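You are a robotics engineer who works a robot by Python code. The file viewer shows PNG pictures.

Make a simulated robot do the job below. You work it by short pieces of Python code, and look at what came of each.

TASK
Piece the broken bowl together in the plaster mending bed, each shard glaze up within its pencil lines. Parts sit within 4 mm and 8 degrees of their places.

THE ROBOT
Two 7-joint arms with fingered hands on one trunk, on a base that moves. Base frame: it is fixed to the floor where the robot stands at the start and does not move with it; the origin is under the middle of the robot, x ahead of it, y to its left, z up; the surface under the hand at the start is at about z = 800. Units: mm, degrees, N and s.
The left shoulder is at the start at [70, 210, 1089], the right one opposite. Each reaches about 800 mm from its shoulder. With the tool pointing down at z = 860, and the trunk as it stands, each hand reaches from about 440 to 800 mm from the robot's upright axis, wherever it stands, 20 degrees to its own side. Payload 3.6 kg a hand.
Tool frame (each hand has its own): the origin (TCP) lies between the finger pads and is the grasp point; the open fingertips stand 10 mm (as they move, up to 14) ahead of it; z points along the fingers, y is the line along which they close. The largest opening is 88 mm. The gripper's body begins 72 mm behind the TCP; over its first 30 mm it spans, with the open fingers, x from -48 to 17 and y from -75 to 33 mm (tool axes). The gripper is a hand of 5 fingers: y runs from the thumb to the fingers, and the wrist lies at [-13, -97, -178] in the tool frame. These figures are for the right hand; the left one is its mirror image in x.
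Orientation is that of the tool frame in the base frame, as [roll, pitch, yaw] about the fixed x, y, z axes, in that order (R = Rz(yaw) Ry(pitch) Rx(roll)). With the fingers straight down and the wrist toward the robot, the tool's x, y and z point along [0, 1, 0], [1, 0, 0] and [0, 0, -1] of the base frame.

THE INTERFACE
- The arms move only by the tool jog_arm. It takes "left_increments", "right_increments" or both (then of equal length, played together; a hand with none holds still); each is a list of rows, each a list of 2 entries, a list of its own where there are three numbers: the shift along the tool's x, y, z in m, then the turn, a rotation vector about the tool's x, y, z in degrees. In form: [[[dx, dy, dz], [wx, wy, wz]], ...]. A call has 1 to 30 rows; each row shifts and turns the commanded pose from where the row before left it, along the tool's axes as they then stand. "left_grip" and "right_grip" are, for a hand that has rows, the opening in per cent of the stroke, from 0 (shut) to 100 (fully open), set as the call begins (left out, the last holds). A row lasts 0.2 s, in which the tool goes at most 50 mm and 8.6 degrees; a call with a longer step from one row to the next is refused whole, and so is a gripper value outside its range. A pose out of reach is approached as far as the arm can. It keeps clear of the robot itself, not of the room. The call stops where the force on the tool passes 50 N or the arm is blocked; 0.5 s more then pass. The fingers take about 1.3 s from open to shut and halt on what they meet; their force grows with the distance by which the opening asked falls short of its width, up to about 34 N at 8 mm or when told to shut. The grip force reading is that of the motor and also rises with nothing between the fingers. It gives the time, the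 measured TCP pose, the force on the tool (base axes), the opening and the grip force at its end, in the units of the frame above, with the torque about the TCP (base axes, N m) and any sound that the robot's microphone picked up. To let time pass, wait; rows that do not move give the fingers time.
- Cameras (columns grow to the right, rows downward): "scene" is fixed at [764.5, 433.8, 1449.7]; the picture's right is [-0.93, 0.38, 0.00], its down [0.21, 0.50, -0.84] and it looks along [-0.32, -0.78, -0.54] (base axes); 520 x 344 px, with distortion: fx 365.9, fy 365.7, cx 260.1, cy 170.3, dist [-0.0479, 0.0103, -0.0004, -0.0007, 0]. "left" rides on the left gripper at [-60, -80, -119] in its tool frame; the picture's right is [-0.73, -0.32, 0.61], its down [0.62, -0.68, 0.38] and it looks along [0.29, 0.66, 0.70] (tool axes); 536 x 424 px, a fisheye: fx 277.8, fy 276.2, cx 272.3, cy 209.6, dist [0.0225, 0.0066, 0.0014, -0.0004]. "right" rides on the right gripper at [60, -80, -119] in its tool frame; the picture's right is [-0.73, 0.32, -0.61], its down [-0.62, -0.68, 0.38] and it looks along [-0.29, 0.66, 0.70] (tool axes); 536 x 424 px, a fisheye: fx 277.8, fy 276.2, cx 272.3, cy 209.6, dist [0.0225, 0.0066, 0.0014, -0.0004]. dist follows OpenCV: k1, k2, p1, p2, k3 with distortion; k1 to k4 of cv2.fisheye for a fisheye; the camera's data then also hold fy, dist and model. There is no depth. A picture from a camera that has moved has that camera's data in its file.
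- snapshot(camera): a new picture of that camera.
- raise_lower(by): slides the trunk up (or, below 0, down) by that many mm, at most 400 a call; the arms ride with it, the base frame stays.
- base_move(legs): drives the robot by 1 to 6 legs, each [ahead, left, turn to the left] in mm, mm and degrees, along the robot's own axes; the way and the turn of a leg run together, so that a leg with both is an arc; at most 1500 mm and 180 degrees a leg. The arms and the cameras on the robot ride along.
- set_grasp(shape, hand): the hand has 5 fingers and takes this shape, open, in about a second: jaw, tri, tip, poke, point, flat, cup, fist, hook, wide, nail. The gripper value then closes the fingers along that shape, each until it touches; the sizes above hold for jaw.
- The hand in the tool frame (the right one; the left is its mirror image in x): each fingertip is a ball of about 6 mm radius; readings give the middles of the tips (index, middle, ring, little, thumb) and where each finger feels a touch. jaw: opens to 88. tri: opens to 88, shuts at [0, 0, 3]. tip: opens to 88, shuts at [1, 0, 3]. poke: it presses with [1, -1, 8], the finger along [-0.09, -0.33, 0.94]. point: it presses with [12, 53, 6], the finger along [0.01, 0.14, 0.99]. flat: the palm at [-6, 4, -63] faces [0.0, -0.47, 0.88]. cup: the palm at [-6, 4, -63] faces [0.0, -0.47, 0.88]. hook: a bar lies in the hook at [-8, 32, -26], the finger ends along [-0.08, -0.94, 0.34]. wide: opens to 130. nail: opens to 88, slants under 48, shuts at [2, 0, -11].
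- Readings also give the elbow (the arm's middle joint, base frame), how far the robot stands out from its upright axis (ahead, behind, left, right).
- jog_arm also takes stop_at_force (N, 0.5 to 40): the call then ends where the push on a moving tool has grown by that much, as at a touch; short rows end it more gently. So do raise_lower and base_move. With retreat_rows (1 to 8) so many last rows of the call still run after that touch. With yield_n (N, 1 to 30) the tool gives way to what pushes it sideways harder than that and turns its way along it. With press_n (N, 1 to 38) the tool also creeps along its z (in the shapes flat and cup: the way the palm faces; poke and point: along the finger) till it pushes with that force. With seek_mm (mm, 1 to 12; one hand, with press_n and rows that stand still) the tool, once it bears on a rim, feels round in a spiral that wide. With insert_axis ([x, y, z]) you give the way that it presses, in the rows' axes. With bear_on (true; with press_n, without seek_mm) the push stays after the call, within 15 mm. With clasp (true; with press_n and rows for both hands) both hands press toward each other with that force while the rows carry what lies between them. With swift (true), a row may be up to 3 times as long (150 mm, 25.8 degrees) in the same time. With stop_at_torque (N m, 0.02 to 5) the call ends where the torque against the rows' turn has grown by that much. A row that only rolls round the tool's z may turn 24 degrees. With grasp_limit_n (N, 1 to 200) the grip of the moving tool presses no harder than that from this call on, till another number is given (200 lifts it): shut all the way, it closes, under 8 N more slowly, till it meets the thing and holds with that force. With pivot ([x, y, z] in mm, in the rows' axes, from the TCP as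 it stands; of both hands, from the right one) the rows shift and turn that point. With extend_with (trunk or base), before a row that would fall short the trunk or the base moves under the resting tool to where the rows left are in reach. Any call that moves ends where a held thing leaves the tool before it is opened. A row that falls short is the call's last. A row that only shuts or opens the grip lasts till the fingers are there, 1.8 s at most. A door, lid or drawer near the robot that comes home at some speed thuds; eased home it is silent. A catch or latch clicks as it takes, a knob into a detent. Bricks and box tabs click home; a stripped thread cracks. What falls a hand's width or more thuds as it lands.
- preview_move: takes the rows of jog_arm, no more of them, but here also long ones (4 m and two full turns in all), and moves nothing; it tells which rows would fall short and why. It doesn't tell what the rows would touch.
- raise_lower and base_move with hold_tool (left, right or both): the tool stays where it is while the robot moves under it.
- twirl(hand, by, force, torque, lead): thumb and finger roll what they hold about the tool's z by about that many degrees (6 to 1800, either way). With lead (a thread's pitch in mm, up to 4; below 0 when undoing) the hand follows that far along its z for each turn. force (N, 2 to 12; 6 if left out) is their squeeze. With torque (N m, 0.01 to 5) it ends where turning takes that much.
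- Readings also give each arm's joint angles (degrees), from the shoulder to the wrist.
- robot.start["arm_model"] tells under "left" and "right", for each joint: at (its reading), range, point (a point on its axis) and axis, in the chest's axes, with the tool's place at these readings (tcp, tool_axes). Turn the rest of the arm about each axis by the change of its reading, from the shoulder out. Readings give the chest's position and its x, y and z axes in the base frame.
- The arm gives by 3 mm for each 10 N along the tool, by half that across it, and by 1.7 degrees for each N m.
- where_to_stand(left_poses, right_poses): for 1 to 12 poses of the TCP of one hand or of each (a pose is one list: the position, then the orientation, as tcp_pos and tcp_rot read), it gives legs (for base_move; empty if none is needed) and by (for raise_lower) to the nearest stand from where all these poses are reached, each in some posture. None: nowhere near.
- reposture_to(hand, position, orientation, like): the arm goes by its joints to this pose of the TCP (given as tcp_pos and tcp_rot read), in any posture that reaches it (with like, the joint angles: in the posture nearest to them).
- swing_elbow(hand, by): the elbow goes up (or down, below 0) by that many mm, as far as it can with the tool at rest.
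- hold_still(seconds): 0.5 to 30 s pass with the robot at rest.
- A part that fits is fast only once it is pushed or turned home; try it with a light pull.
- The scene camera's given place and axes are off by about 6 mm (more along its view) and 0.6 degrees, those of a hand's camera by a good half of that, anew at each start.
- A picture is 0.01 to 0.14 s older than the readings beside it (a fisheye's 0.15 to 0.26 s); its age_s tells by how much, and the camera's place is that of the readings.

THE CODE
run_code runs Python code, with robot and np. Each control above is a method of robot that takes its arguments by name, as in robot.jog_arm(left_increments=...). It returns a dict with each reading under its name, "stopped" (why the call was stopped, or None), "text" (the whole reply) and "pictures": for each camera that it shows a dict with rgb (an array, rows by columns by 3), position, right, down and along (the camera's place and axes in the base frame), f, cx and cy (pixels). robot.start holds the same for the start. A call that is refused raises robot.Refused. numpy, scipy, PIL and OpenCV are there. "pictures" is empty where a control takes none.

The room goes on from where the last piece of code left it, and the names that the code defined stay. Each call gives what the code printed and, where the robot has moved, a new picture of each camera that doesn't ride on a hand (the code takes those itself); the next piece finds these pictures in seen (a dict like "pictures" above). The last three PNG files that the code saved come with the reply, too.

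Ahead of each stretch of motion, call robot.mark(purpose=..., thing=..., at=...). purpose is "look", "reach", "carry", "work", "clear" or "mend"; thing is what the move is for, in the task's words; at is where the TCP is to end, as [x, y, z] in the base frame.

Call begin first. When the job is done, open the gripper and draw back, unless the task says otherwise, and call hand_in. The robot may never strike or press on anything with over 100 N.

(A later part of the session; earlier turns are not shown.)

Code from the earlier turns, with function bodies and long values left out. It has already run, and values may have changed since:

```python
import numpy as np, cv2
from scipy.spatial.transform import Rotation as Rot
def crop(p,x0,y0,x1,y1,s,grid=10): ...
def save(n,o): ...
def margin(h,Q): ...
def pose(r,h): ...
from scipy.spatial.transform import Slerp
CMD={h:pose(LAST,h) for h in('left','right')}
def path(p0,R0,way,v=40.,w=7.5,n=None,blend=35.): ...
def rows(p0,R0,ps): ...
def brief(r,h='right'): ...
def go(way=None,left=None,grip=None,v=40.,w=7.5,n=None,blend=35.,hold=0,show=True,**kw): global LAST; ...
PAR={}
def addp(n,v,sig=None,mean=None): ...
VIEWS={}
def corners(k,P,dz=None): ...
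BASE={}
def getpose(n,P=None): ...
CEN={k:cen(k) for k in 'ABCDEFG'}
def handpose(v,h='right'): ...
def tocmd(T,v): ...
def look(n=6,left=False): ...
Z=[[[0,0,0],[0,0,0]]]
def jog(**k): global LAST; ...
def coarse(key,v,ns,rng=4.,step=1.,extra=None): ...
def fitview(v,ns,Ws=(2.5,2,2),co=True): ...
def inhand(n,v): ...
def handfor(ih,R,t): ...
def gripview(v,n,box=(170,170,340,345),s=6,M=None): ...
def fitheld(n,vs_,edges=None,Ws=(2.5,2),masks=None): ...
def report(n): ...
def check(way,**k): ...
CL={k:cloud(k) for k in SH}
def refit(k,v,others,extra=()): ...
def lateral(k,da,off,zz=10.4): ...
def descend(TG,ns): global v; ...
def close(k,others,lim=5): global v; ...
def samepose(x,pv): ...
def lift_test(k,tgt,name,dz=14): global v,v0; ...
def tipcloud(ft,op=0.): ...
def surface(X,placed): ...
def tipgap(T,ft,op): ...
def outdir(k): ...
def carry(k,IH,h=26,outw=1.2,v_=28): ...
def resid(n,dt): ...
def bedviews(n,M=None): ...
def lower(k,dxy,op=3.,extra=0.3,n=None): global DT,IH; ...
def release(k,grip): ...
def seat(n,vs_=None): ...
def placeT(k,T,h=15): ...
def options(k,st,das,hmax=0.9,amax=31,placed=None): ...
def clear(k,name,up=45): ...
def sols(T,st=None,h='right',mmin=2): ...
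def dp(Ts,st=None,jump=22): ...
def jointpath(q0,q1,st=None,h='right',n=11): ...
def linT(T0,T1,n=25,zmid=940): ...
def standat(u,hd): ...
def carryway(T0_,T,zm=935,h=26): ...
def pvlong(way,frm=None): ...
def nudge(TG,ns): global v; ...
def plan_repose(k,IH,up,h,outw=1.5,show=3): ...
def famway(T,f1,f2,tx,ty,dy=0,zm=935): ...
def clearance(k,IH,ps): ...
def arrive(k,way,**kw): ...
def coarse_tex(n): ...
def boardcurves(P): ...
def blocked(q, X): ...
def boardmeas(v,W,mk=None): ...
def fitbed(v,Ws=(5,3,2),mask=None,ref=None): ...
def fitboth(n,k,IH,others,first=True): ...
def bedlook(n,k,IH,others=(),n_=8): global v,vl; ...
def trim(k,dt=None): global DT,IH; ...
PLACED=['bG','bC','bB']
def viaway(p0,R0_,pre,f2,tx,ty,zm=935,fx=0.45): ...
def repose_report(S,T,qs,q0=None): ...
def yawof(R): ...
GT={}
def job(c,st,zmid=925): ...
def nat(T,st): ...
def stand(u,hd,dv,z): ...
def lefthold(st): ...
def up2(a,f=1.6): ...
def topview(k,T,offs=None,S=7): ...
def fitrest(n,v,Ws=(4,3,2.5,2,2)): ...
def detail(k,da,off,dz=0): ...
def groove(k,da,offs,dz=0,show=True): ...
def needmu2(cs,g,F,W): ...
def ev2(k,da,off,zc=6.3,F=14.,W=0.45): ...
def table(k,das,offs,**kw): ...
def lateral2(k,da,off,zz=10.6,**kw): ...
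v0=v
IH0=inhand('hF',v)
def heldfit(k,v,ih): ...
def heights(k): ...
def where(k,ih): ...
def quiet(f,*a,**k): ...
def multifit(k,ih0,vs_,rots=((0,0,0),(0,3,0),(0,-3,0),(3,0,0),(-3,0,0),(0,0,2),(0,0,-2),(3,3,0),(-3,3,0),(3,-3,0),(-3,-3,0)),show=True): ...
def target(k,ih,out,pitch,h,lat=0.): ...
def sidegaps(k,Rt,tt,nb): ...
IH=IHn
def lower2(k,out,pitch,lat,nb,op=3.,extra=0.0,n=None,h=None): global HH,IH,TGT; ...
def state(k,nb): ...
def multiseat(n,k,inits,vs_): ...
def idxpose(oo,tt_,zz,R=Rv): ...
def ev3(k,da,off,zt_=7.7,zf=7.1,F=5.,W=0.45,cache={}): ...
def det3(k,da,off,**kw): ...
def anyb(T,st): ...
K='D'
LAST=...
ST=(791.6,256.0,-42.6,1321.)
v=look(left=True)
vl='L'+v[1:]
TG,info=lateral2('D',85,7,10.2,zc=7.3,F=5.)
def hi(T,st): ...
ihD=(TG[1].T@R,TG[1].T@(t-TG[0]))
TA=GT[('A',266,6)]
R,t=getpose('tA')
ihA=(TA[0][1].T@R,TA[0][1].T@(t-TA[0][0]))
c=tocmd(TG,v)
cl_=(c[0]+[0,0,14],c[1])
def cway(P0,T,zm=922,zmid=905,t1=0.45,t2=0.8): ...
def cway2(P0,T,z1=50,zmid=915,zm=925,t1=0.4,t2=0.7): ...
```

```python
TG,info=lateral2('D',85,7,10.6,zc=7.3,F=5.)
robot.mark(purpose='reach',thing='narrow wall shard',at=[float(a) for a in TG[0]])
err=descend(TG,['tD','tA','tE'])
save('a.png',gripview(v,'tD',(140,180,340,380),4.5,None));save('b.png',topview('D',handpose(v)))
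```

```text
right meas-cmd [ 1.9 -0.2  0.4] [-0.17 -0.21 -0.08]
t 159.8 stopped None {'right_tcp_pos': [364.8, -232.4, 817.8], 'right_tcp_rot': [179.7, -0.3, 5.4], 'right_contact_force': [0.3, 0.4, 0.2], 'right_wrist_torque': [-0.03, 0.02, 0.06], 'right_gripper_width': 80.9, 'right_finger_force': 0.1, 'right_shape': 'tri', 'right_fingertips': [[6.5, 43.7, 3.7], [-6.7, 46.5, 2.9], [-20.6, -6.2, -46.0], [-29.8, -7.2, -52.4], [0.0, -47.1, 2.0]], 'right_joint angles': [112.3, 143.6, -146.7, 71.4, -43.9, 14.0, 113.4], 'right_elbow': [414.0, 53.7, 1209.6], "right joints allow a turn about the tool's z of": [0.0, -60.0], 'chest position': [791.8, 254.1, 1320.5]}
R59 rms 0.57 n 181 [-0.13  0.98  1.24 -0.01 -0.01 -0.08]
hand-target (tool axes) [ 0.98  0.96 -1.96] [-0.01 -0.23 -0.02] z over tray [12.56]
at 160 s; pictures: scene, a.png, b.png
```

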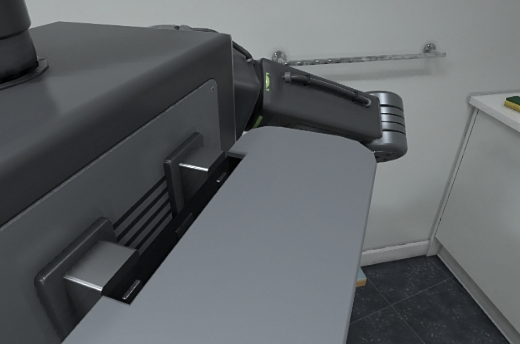

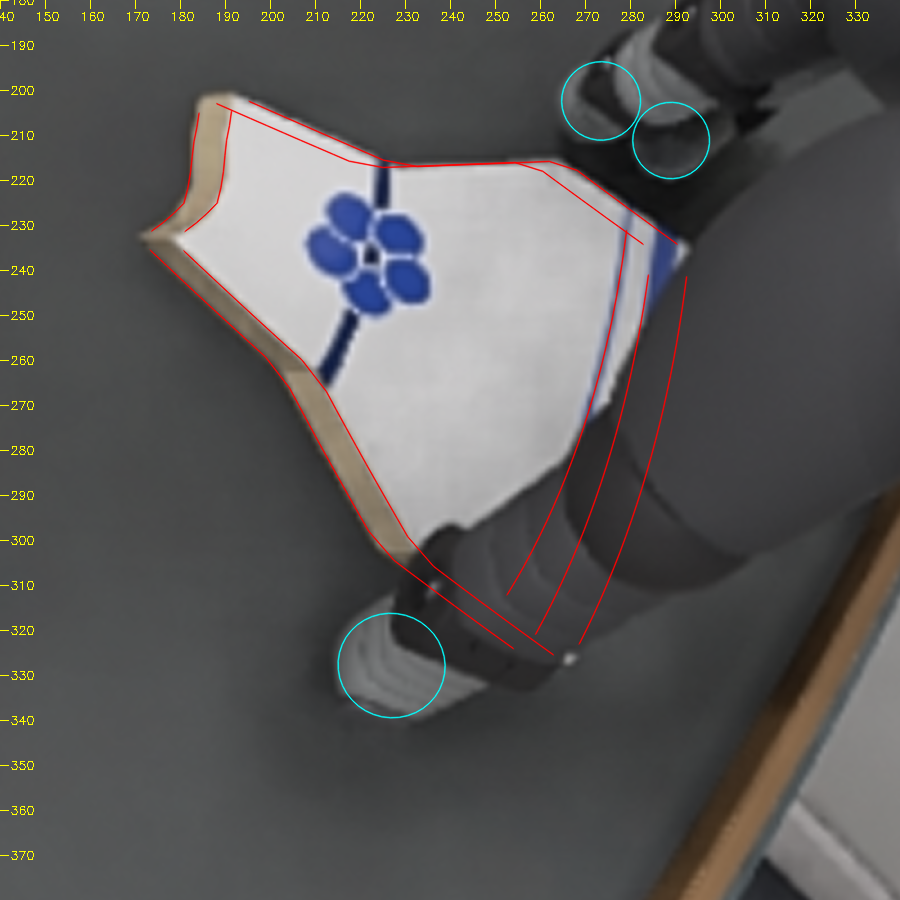

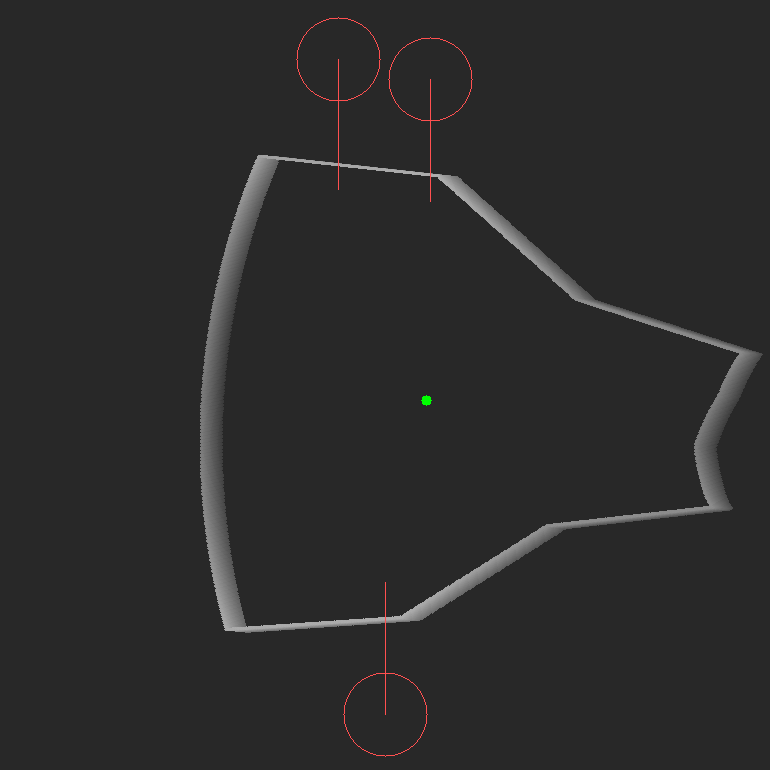

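```python
def settle(TG,ns,grip=None,pn=2.):
    global v
    c=tocmd(TG,v);rw=rows(*CMD['right'],[c])+Z*3;kw={} if grip is None else dict(right_grip=float(grip))
    jog(right_increments=rw,press_n=pn,**kw);CMD['right']=c
    pv=v;v=look();PAR['v_'+v]=PAR['v_'+pv].copy();M=fitview(v,ns,co=False,Ws=(4,3,2,2));a=handpose(v);err=TG[1].T@(a[0]-TG[0])
    ft=np.array(LAST['right_fingertips'])[[0,1,4]];print('hand-target',err,'z',a[0][2]-PAR['zt'],'tip heights',(ft@a[1].T+a[0])[:,2]-PAR['zt'][0]);return err
TG,info=lateral2('D',85,8.5,10.6,zc=7.3,F=5.);print(info)
err=settle(TG,['tD','tA','tE'],grip=83)
save('b.png',topview('D',handpose(v)))
```

```text
{'ang': array([10., 11., 11.]), 'wd': np.float64(62.7), 'h': array([0.61, 0.7 , 0.83]), 'r': array([74.1, 72.5, 83.6]), 'y': array([-37.4,  35.8,  37.4])}
t 161.3 stopped None {'right_tcp_pos': [362.0, -231.8, 816.0], 'right_tcp_rot': [179.6, 0.2, 5.5], 'right_contact_force': [0.8, -0.1, 1.8], 'right_mean force': [0.4, -0.12, 2.27], 'right_wrist_torque': [-0.08, -0.02, 0.04], 'right_gripper_width': 70.4, 'right_finger_force': 0.0, 'right_shape': 'tri', 'right_fingertips': [[6.3, 43.0, 2.8], [-8.6, 43.0, 3.0], [-20.6, -6.2, -46.0], [-29.8, -7.2, -52.4], [0.3, -42.9, 1.5]], 'right_touch': [None, [-9.3, 44.0, 9.4], None, None, None], 'right_joint angles': [112.9, 143.9, -146.6, 70.7, -44.1, 14.3, 112.6], 'right_elbow': [417.0, 55.9, 1202.8], "right joints allow a turn about the tool's z of": [0.0, -60.0], 'chest position': [792.1, 254.3, 1320.5]}
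R60 rms 0.51 n 177 [-1.46  0.32 -0.93 -0.05  0.04 -0.02]
hand-target [ 0.18 -0.55  1.01] z [9.59] tip heights [7.04 6.9  7.81]
at 161 s; pictures: scene, b.png
```

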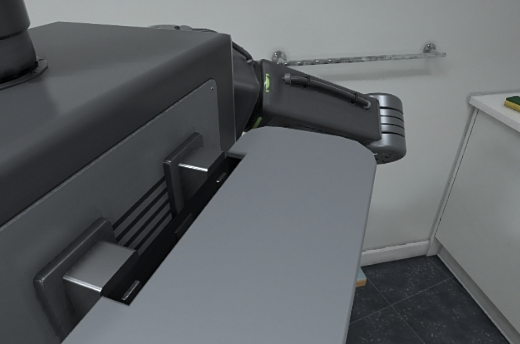

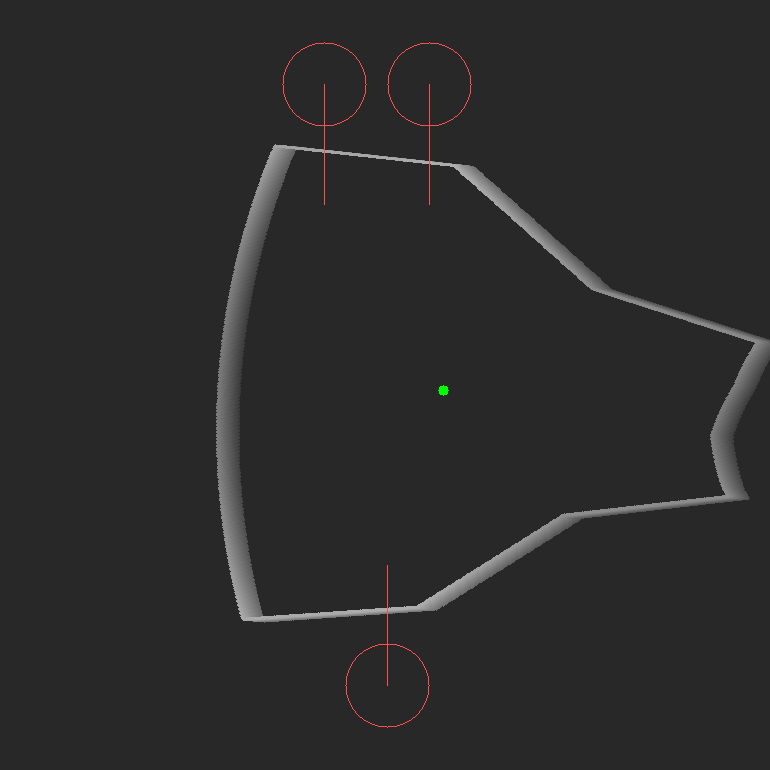

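```python
def close2(k,lim=5,pn=2.):
    global v,IH0
    jog(right_increments=Z*3,right_grip=0,grasp_limit_n=lim,press_n=pn)
    pv=v;v=look();PAR['v_'+v]=PAR['v_'+pv].copy()
    n='h'+k;BASE[n]=BASE['t'+k];addp(n,PAR['t'+k].copy(),np.array([4,4,1.5,4,4,5.]));coarse(n,v,[n],rng=3,step=1.);M=fitheld(n,[v],Ws=(3,2.5,2));print('moved',PAR[n]-PAR['t'+k])
    IH0=inhand(n,v);tc=LAST.get('right_touch') or [None]*5
    if LAST.get('right_touch'):where(k,IH0)
    save('a.png',gripview(v,n,(140,160,340,380),4.5,M));return LAST['right_finger_force']>lim*0.7 and all(tc[i] is not None for i in(0,1,4))
def lift2(k,name,dz=14):
    global v,v0,IH
    v0=v;p0,R0_=CMD['right'];robot.mark(purpose='carry',thing=name,at=[float(a) for a in handfor(IH0,np.eye(3),PAR['bed']+[0,0,12])[0]])
    r=go([(p0+[0,0,dz],R0_)],v=5,hold=1)
    v=look();PAR['v_'+v]=PAR['v_'+v0].copy()
    if r['stopped']:save('a.png',crop(VIEWS[v],140,160,340,380,4.5));return False
    M=multifit(k,IH0,[v],rots=((0,0,0),(-4,0,0),(4,0,0),(0,4,0),(0,-4,0)),show=False);IH=inhand('h'+k,v)
    print('in-hand change',IH[0]@CEN[k]+IH[1]-IH0[0]@CEN[k]-IH0[1],np.degrees(Rot.from_matrix(IH[0]@IH0[0].T).as_rotvec()),'lowest',heights(k));where(k,IH)
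    save('a.png',np.hstack([crop(VIEWS[v0],140,160,340,380,4.2),gripview(v,'h'+k,(140,160,340,380),4.2,M)]));return True
if close2('D'):lift2('D','narrow wall shard')
```

```text
t 162.8 stopped None {'right_tcp_pos': [361.1, -232.2, 817.6], 'right_tcp_rot': [179.6, 0.2, 5.4], 'right_contact_force': [-0.5, -0.2, 2.0], 'right_mean force': [0.09, -0.34, 1.88], 'right_wrist_torque': [-0.08, 0.0, 0.01], 'right_gripper_width': 57.8, 'right_finger_force': 5.0, 'right_shape': 'tri', 'right_fingertips': [[7.6, 35.3, 2.6], [-6.3, 38.1, 2.4], [-21.3, -6.3, -49.9], [-30.4, -7.5, -54.7], [0.4, -36.4, 2.2]], 'right_touch': [[7.2, 31.0, 3.5], [-8.8, 36.6, 6.0], None, None, [0.4, -31.7, 4.0]], 'right_joint angles': [112.9, 143.8, -146.6, 70.6, -44.0, 14.4, 112.6], 'right_elbow': [417.0, 55.9, 1202.8], "right joints allow a turn about the tool's z of": [0.0, -60.0], 'chest position': [791.9, 254.2, 1320.5]}
hD rms 0.19 edges 87 texels [568] [-3.64  2.06  0.86  1.01 -2.02  0.17] sd [0.04 0.03 0.04 0.16 0.12 0.07]
moved [-2.31  0.52  0.18  1.6  -0.6   0.71]
0 touch [7.2, 31.0, 3.5] nearest [ 7.2 30.8  3.4] h 0.39 edge z 0.4 5.4 tip [7.6, 35.3, 2.6]
1 touch [-8.8, 36.6, 6.0] nearest [-9.2 32.8  5.9] h 0.09 edge z 1.4 6.4 tip [-6.3, 38.1, 2.4]
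4 touch [0.4, -31.7, 4.0] nearest [  0.6 -33.4   3.2] h 0.0 edge z -1.6 3.3 tip [0.4, -36.4, 2.2]
right meas-cmd [ 1.  -0.2  1.1] [-0.24  0.06 -0.09]
t 164.4 stopped None {'right_tcp_pos': [361.4, -231.7, 830.5], 'right_tcp_rot': [179.7, 0.2, 5.4], 'right_contact_force': [-0.2, -0.4, -0.8], 'right_wrist_torque': [0.02, 0.06, 0.01], 'right_gripper_width': 57.7, 'right_finger_force': 5.2, 'right_shape': 'tri', 'right_fingertips': [[7.6, 35.3, 2.6], [-6.3, 38.1, 2.4], [-20.9, -5.1, -52.5], [-29.9, -6.1, -58.4], [0.4, -36.4, 2.2]], 'right_touch': [[7.6, 30.6, 2.9], [-8.2, 34.1, 3.4], None, None, [0.4, -32.0, 2.9]], 'right_joint angles': [108.9, 143.0, -145.8, 74.1, -43.0, 13.0, 114.5], 'right_elbow': [409.2, 57.9, 1221.6], "right joints allow a turn about the tool's z of": [0.0, -60.0], 'chest position': [791.6, 254.0, 1320.5]}
hD rms 0.16 edges 86 texels [568] [-0.01 -0.    0.01 -0.    0.02 -0.  ] sd [0.   0.03 0.04 0.11 0.08 0.08]
in-hand change [-0.16  0.66  1.1 ] [-0.63 -1.37  0.26] lowest 13.980179702536702
0 touch [7.6, 30.6, 2.9] nearest [ 7.7 31.4  3. ] h 0.61 edge z 1.0 6.0 tip [7.6, 35.3, 2.6]
1 touch [-8.2, 34.1, 3.4] nearest [-8.4 33.2  3.3] h 0.65 edge z 1.6 6.5 tip [-6.3, 38.1, 2.4]
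4 touch [0.4, -32.0, 2.9] nearest [  0.4 -32.6   2.9] h 0.3 edge z -0.4 4.4 tip [0.4, -36.4, 2.2]
at 164 s; pictures: scene, a.png
```

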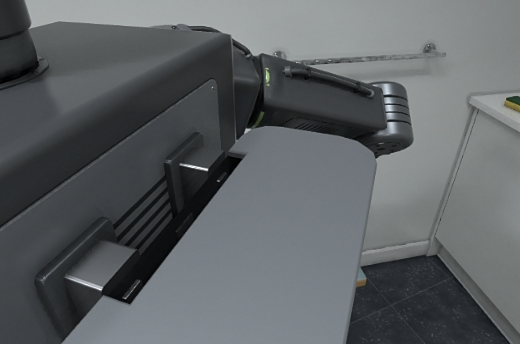

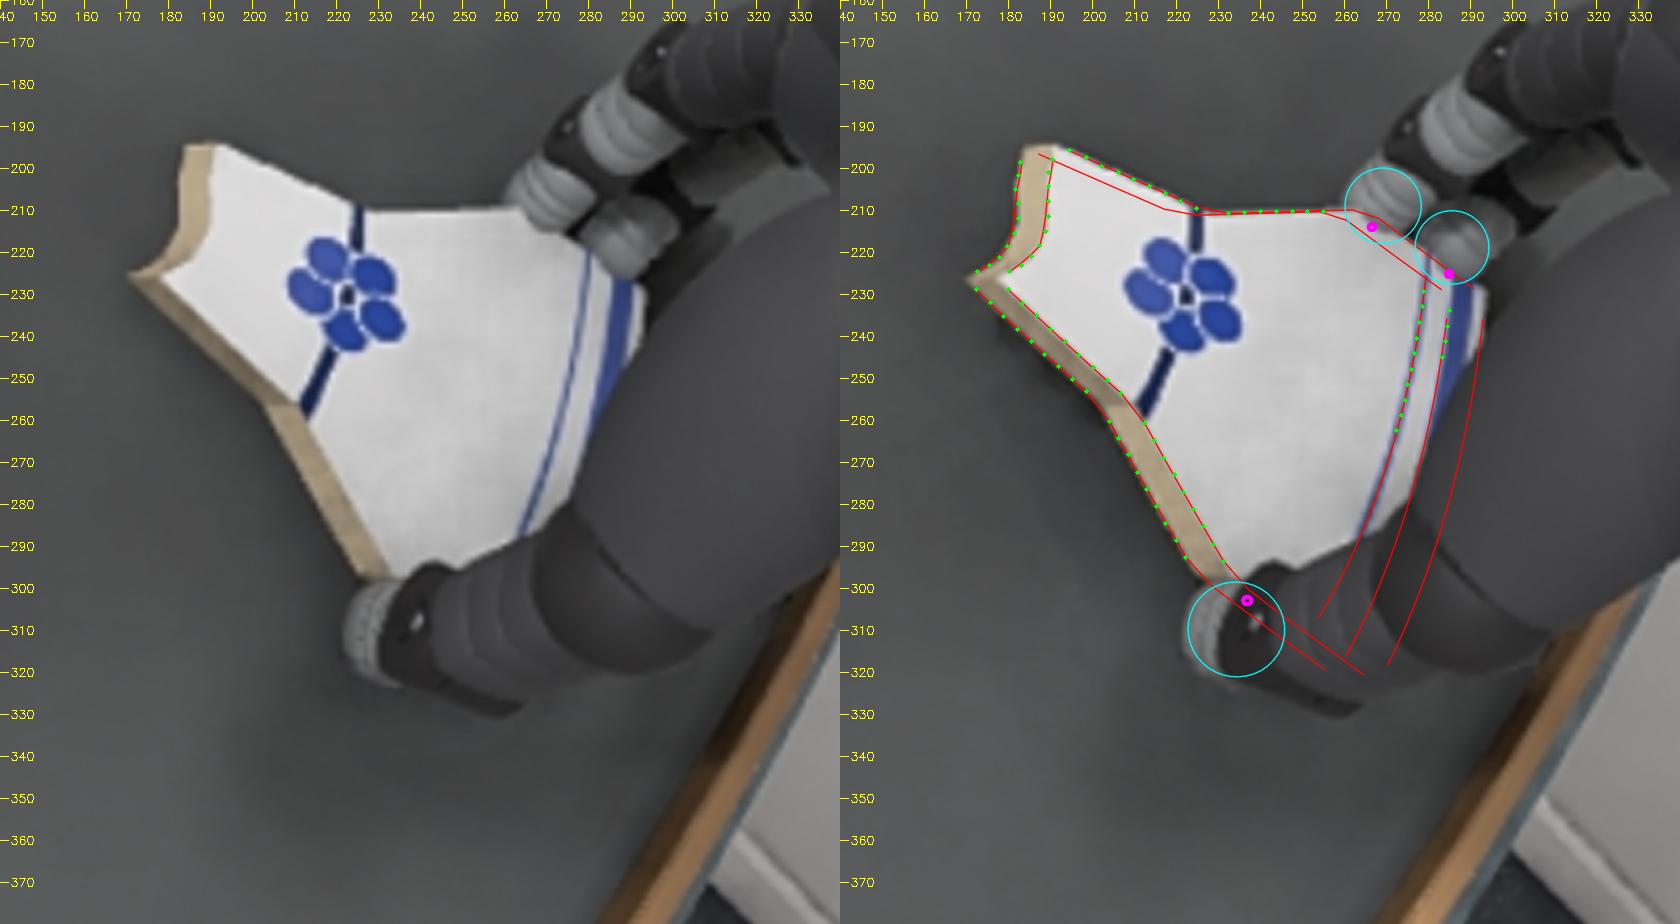

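```python
def arrive2(k,way,**kw):
    r=go(way,hold=1,**kw)
    if r['stopped']:return
    n='h'+k;MB_=bedlook(n,k,IH,PLACED);M=multifit(k,IH,[v,vl],rots=((0,0,0),(0,3,0),(0,-3,0)),show=False);report(n);ih=inhand(n,v);print('slip',ih[0]@CEN[k]+ih[1]-IH[0]@CEN[k]-IH[1],np.degrees(Rot.from_matrix(ih[0]@IH[0].T).as_rotvec()));where(k,ih);bedviews(n,M)
Ta=handfor(IH,*target('D',IH,3,8,28,-1));way=cway2(CMD['right'],Ta);kw=dict(v=24,blend=22)
ps=path(*CMD['right'],way,**kw);g,cl=clearance(K,IH,ps)
if check(way,**kw) and g>12:arrive2(K,way,**kw)
```

```text
clearance on the way [20. 38. 55. 64. 67. 71. 74. 78. 81. 84. 87. 89. 90. 91. 91. 92. 92. 93. 32. 30. 16. 15.] left hand 108
every row is in reach
right meas-cmd [ 1.2 -1.5  1.8] [-0.42 -0.06  0.12]
t 169.5 stopped None {'right_tcp_pos': [794.0, -287.7, 904.9], 'right_tcp_rot': [176.0, 23.3, 16.3], 'right_contact_force': [-0.4, 0.2, -0.7], 'right_wrist_torque': [0.0, -0.01, 0.01], 'right_gripper_width': 57.5, 'right_finger_force': 5.2, 'right_shape': 'tri', 'right_fingertips': [[6.0, 34.8, 3.2], [-6.7, 36.5, 3.2], [-20.9, -3.8, -54.1], [-30.9, -5.0, -57.5], [0.5, -36.4, 1.9]], 'right_touch': [[6.8, 30.3, 3.0], [-8.3, 33.3, 3.5], None, None, [-0.7, -32.8, 3.4]], 'right_joint angles': [81.7, 64.1, -136.9, 118.8, 16.7, -81.2, 110.4], 'right_elbow': [626.9, -234.7, 1280.9], "right joints allow a turn about the tool's z of": [0.0, -190.0], 'chest position': [792.3, 254.9, 1321.7]}
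R63 bed rms 0.09 n 65 [1011, 731, 1117, 185] [-0.55 -0.58 -1.53  0.04  0.06 -0.02]
L63 bed rms 0.13 n 97 [1011, 913, 1117, 185] [-0.79  0.99 -0.22 -0.11 -0.2   0.17]
hD rms 0.17 edges 162 texels [568, 568] [ 0.   -0.02 -0.   -0.02 -0.01  0.04] sd [0.02 0.02 0.02 0.07 0.04 0.02]
hD |d| 29.7 up-slope,ccw,normal [18.02  0.1  23.66] roll,pitch,spin [ 0.47  7.5  -0.29]
slip [-0.63  0.34  0.61] [-0.16 -0.3   0.16]
0 touch [6.8, 30.3, 3.0] nearest [ 7.  31.7  3.1] h 0.7 edge z 1.5 6.5 tip [6.0, 34.8, 3.2]
1 touch [-8.3, 33.3, 3.5] nearest [-8.3 33.4  3.5] h 0.7 edge z 2.0 6.9 tip [-6.7, 36.5, 3.2]
4 touch [-0.7, -32.8, 3.4] nearest [ -0.7 -32.4   3.4] h 0.35 edge z 0.3 5.0 tip [0.5, -36.4, 1.9]
at 170 s; pictures: scene, a.png, b.png, c.png
```

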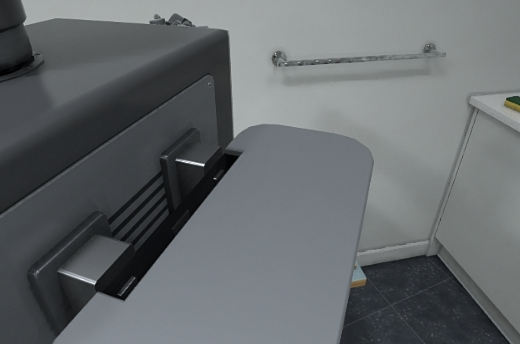

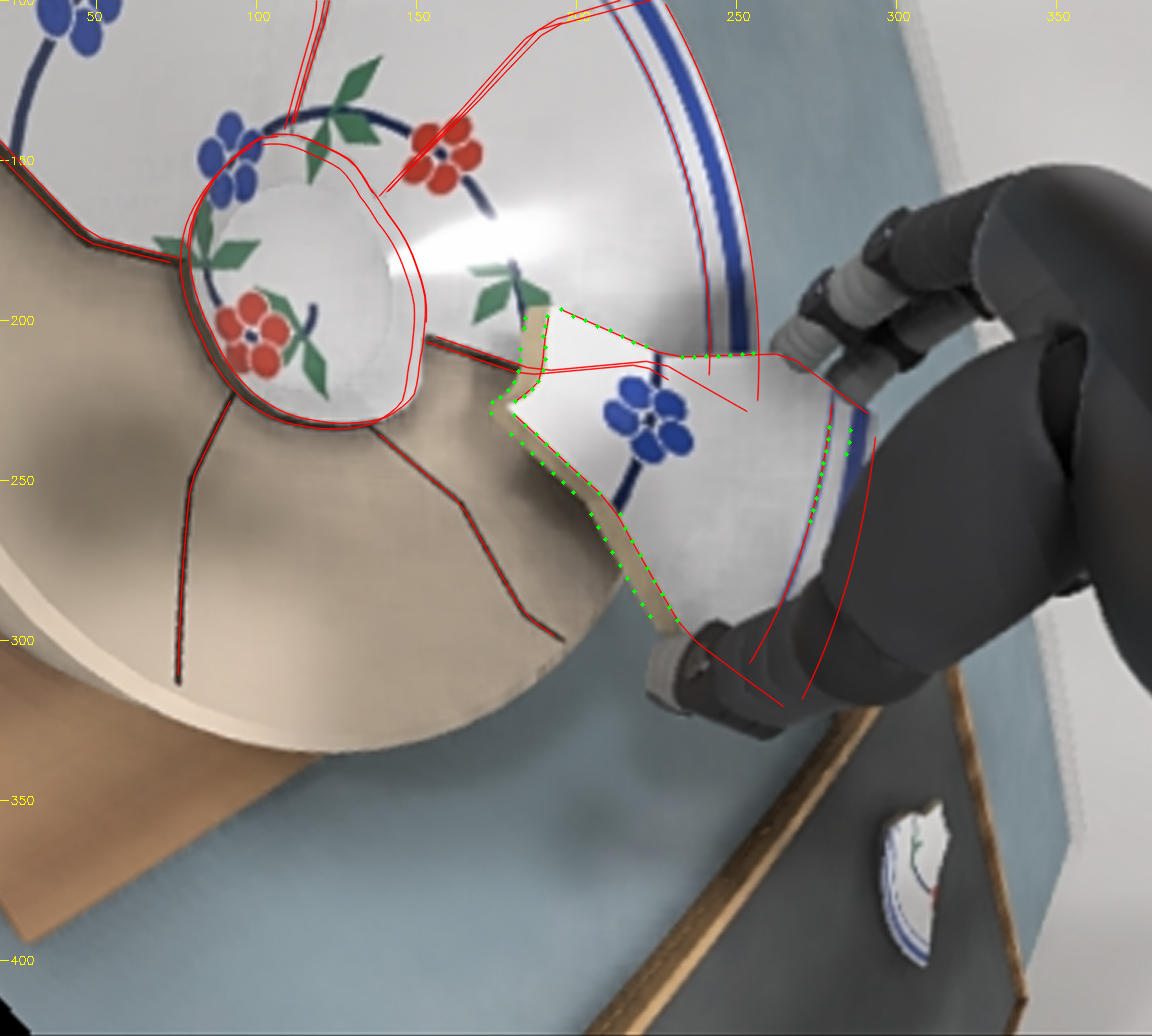

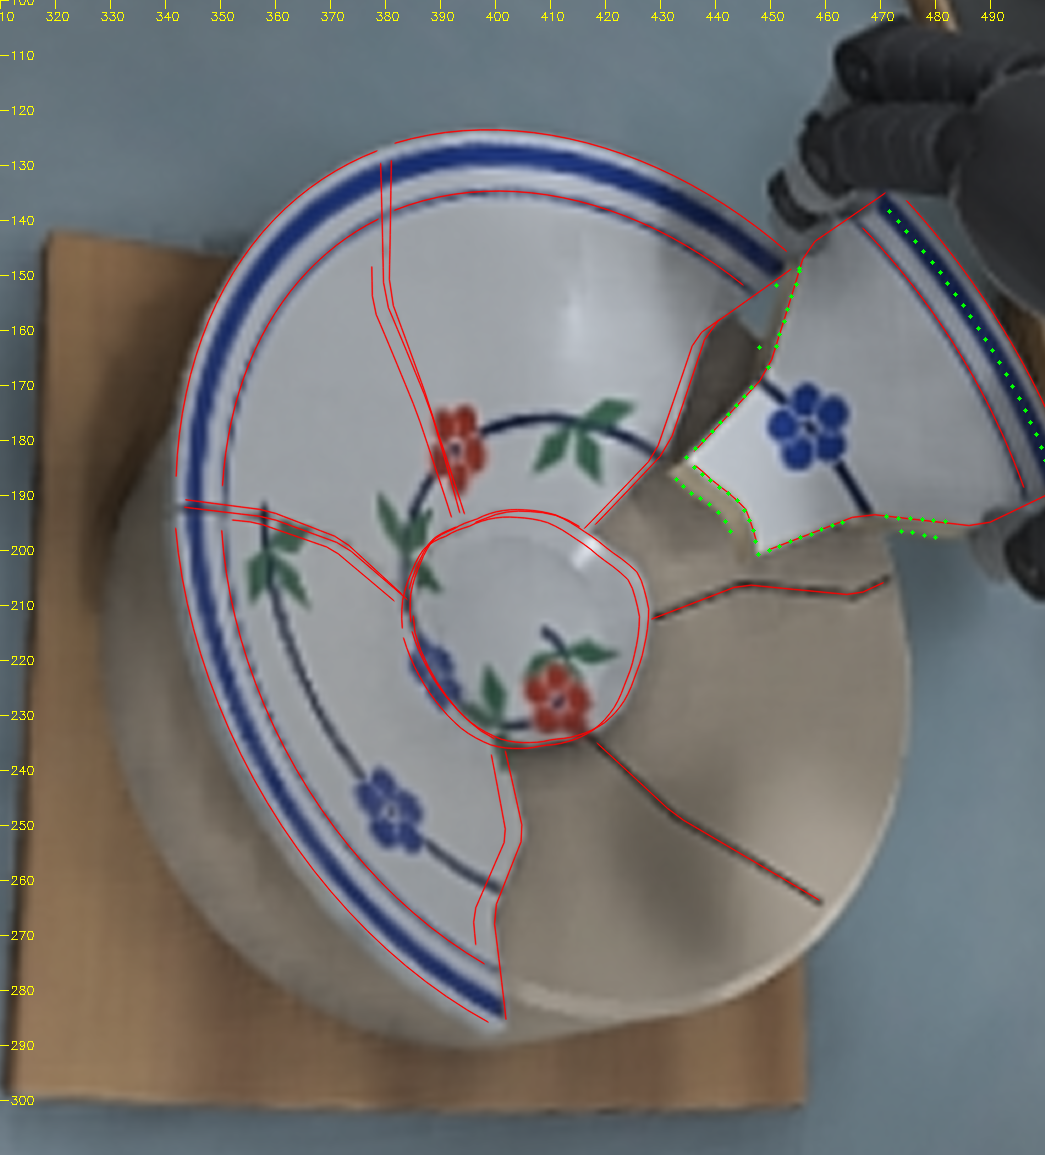

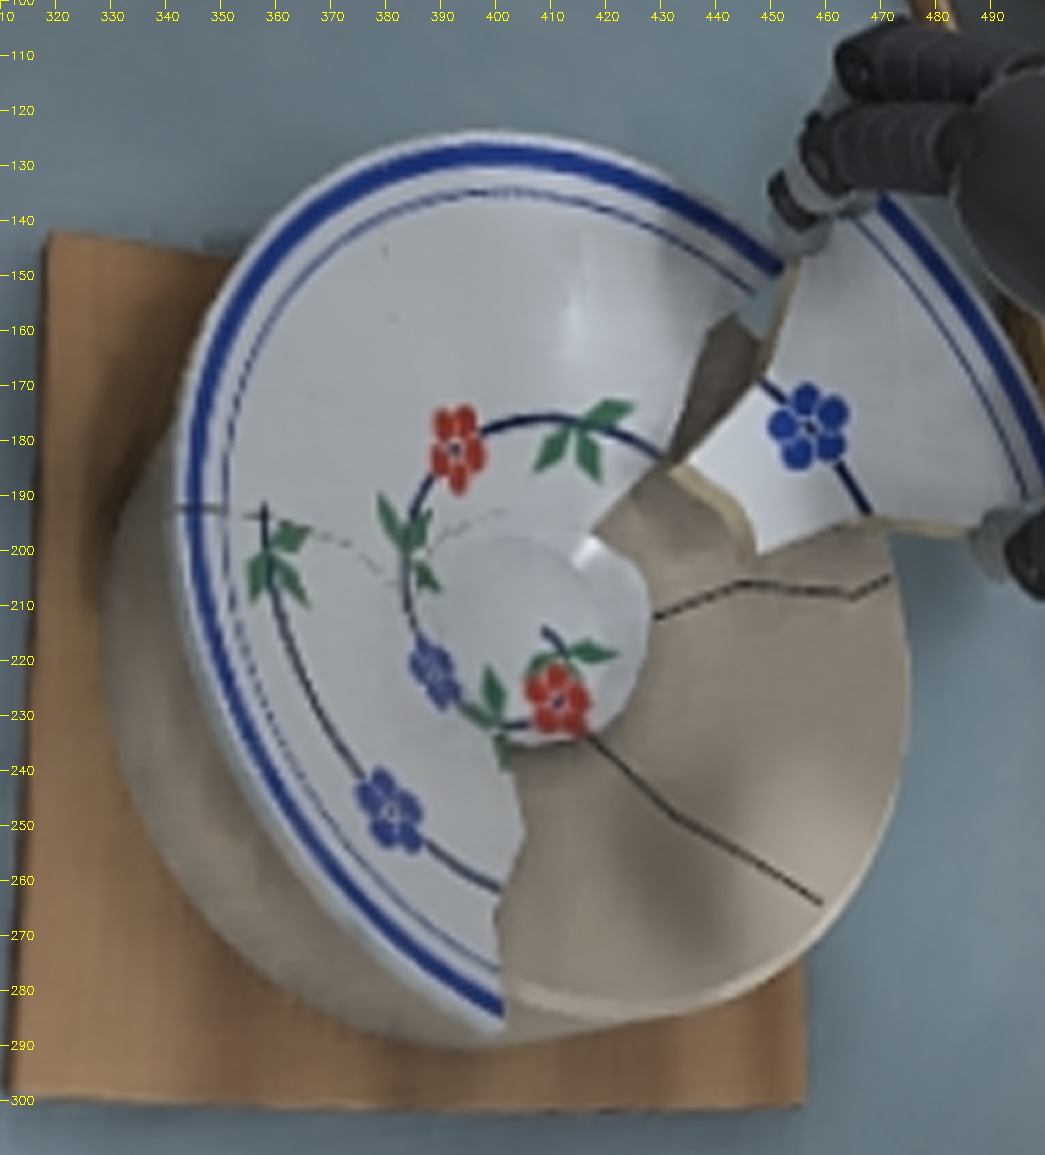

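```python
IH=inhand('hD',v);off0={h:CMD[h][0]-pose(LAST,h)[0] for h in CMD}
r=robot.raise_lower(by=32,hold_tool='both');LAST=r;brief(r)
for h in('left','right'):print(h,(pose(r,h)[0]-CMD[h][0]).round(1));CMD[h]=pose(r,h)
ST=ST[:3]+(r['chest position'][2],);OBS=CMD['left']
MB_=bedlook('hD',K,IH,PLACED);M=fitheld('hD',[v,vl]);report('hD');IH=inhand('hD',v)
NB={'e_ccw':'bC'}
for p_ in(0,1.5,3,4):
    Rt,tt=target('D',IH,2+0.5*p_,p_,0,-0.5);T=handfor(IH,Rt,tt);g=tipgap(T,LAST['right_fingertips'],3.);h=-g.min();c=tocmd((T[0]+[0,0,h],T[1]),v);print(p_,g,sidegaps('D',Rt,tt,NB),end=' ');check([c],v=6)
```

```text
t 170.8 stopped None {'right_tcp_pos': [793.6, -286.0, 902.9], 'right_tcp_rot': [176.0, 23.2, 16.3], 'right_contact_force': [-0.1, -0.1, 0.1], 'right_wrist_torque': [0.03, 0.0, 0.02], 'right_gripper_width': 57.5, 'right_finger_force': 5.2, 'right_shape': 'tri', 'right_fingertips': [[6.0, 34.8, 3.2], [-6.7, 36.5, 3.2], [-20.9, -3.8, -54.1], [-30.9, -5.0, -57.5], [0.5, -36.4, 1.9]], 'right_touch': [[6.3, 30.9, 3.1], [-7.6, 33.3, 2.6], None, None, [-0.2, -32.1, 3.4]], 'right_joint angles': [78.1, 59.3, -138.7, 113.4, 15.9, -78.8, 115.5], 'right_elbow': [651.4, -242.7, 1295.0], 'chest position': [793.1, 253.6, 1352.2]}
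left [ 1.  -1.3 -0.7]
right [ 0.8  0.2 -0.2]
R64 bed rms 0.08 n 66 [1011, 733, 1117, 185] [-0.2  -0.04 -0.69  0.04  0.05  0.01]
L64 bed rms 0.13 n 92 [1011, 917, 1117, 185] [-1.02  1.13  0.12 -0.11 -0.15  0.12]
hD rms 0.16 edges 163 texels [568, 568] [-0.07 -0.02  0.03 -0.07 -0.02  0.04] sd [0.02 0.02 0.02 0.06 0.06 0.03]
hD |d| 28.5 up-slope,ccw,normal [17.15 -0.08 22.73] roll,pitch,spin [ 0.46  7.43 -0.28]
0 [-13.44 -12.02  -7.07] {'bC': (np.float64(0.31), np.float64(0.82))} every row is in reach
1.5 [-13.65 -10.66  -6.98] {'bC': (np.float64(0.33), np.float64(0.89))} every row is in reach
3 [-13.86 -10.85  -6.88] {'bC': (np.float64(0.36), np.float64(0.95))} every row is in reach
4 [-14.   -11.28  -4.89] {'bC': (np.float64(0.38), np.float64(1.0))} every row is in reach
at 171 s; pictures: scene
```

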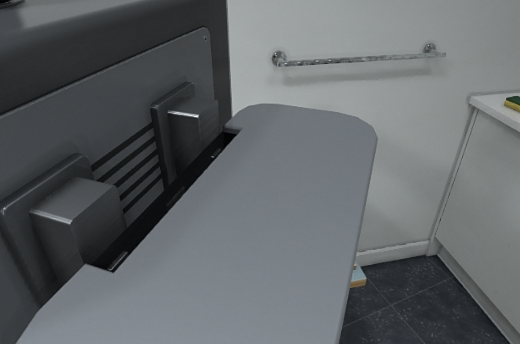

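```python
def state(k,nb):
    nm='h'+k;R,t=getpose(nm);o=outdir(k);tg=np.array([-o[1],o[0],0]);d=R@CEN[k]+t-TGT[0]@CEN[k]-TGT[1];w=np.degrees(Rot.from_matrix(R@TGT[0].T).as_rotvec())
    X=CL[k][0]@R.T+t;ci=corners(k,PAR,0)[2:]
    print('off target out,ccw,up',np.round([d@o,d@tg,d[2]],2),'turn about out,ccw,up',np.round([w@o,w@tg,w[2]],2),'side gaps',sidegaps(k,R,t,nb),'inner end out',((ci@R.T+t-PAR['bed']-ci)@o).round(1),'over bed',round((X[:,2]-surface(X,[])).min(),1),'tip gaps',tipgap(handpose(v),LAST['right_fingertips'],3.).round(1),LAST.get('right_mean force'),LAST.get('right_touch'))
lower2('D',2.2,0.5,-0.8,NB)
```

```text
gaps [-13.39 -12.11  -7.04] release height 13.4 planned side gaps {'bC': (np.float64(0.61), np.float64(1.12))}
every row is in reach
right meas-cmd [-1.7  0.8 -0.2] [ 0.04 -0.04  0.06]
t 172.4 stopped None {'right_tcp_pos': [793.5, -283.9, 888.6], 'right_tcp_rot': [175.9, 30.1, 16.3], 'right_contact_force': [-0.3, 0.1, -0.7], 'right_mean force': [-0.04, -0.11, -0.37], 'right_wrist_torque': [0.0, 0.02, 0.0], 'right_gripper_width': 57.5, 'right_finger_force': 5.0, 'right_shape': 'tri', 'right_fingertips': [[6.0, 34.8, 3.2], [-6.7, 36.5, 3.2], [-20.9, -3.8, -54.1], [-30.9, -5.0, -57.5], [0.5, -36.4, 1.9]], 'right_touch': [[7.3, 30.9, 2.9], [-7.9, 33.5, 2.2], None, None, [-0.1, -31.7, 1.7]], 'right_joint angles': [81.0, 48.8, -146.7, 109.4, 23.4, -81.4, 119.2], 'right_elbow': [705.4, -242.5, 1290.9], "right joints allow a turn about the tool's z of": [0.0, -70.0], 'chest position': [793.8, 254.7, 1346.9]}
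R65 bed rms 0.11 n 62 [1011, 863, 1117, 185] [-0.82 -0.08 -1.04  0.19  0.06 -0.17]
L65 bed rms 0.14 n 80 [1011, 900, 1117, 185] [-1.    1.16 -0.05 -0.12 -0.22  0.19]
hD rms 0.2 edges 139 texels [568, 568] [-0.02 -0.04 -0.03 -0.05  0.05 -0.01] sd [0.02 0.02 0.02 0.04 0.03 0.04]
off target out,ccw,up [ 0.21 -0.69  0.63] turn about out,ccw,up [-0.1   0.02 -0.  ] side gaps {'bC': (np.float64(1.3), np.float64(1.86))} inner end out [2.1 2.1] over bed 12.4 tip gaps [0.8 2.  7.1] [-0.04, -0.11, -0.37] [[7.3, 30.9, 2.9], [-7.9, 33.5, 2.2], None, None, [-0.1, -31.7, 1.7]]
at 172 s; pictures: scene, a.png, b.png, c.png
```

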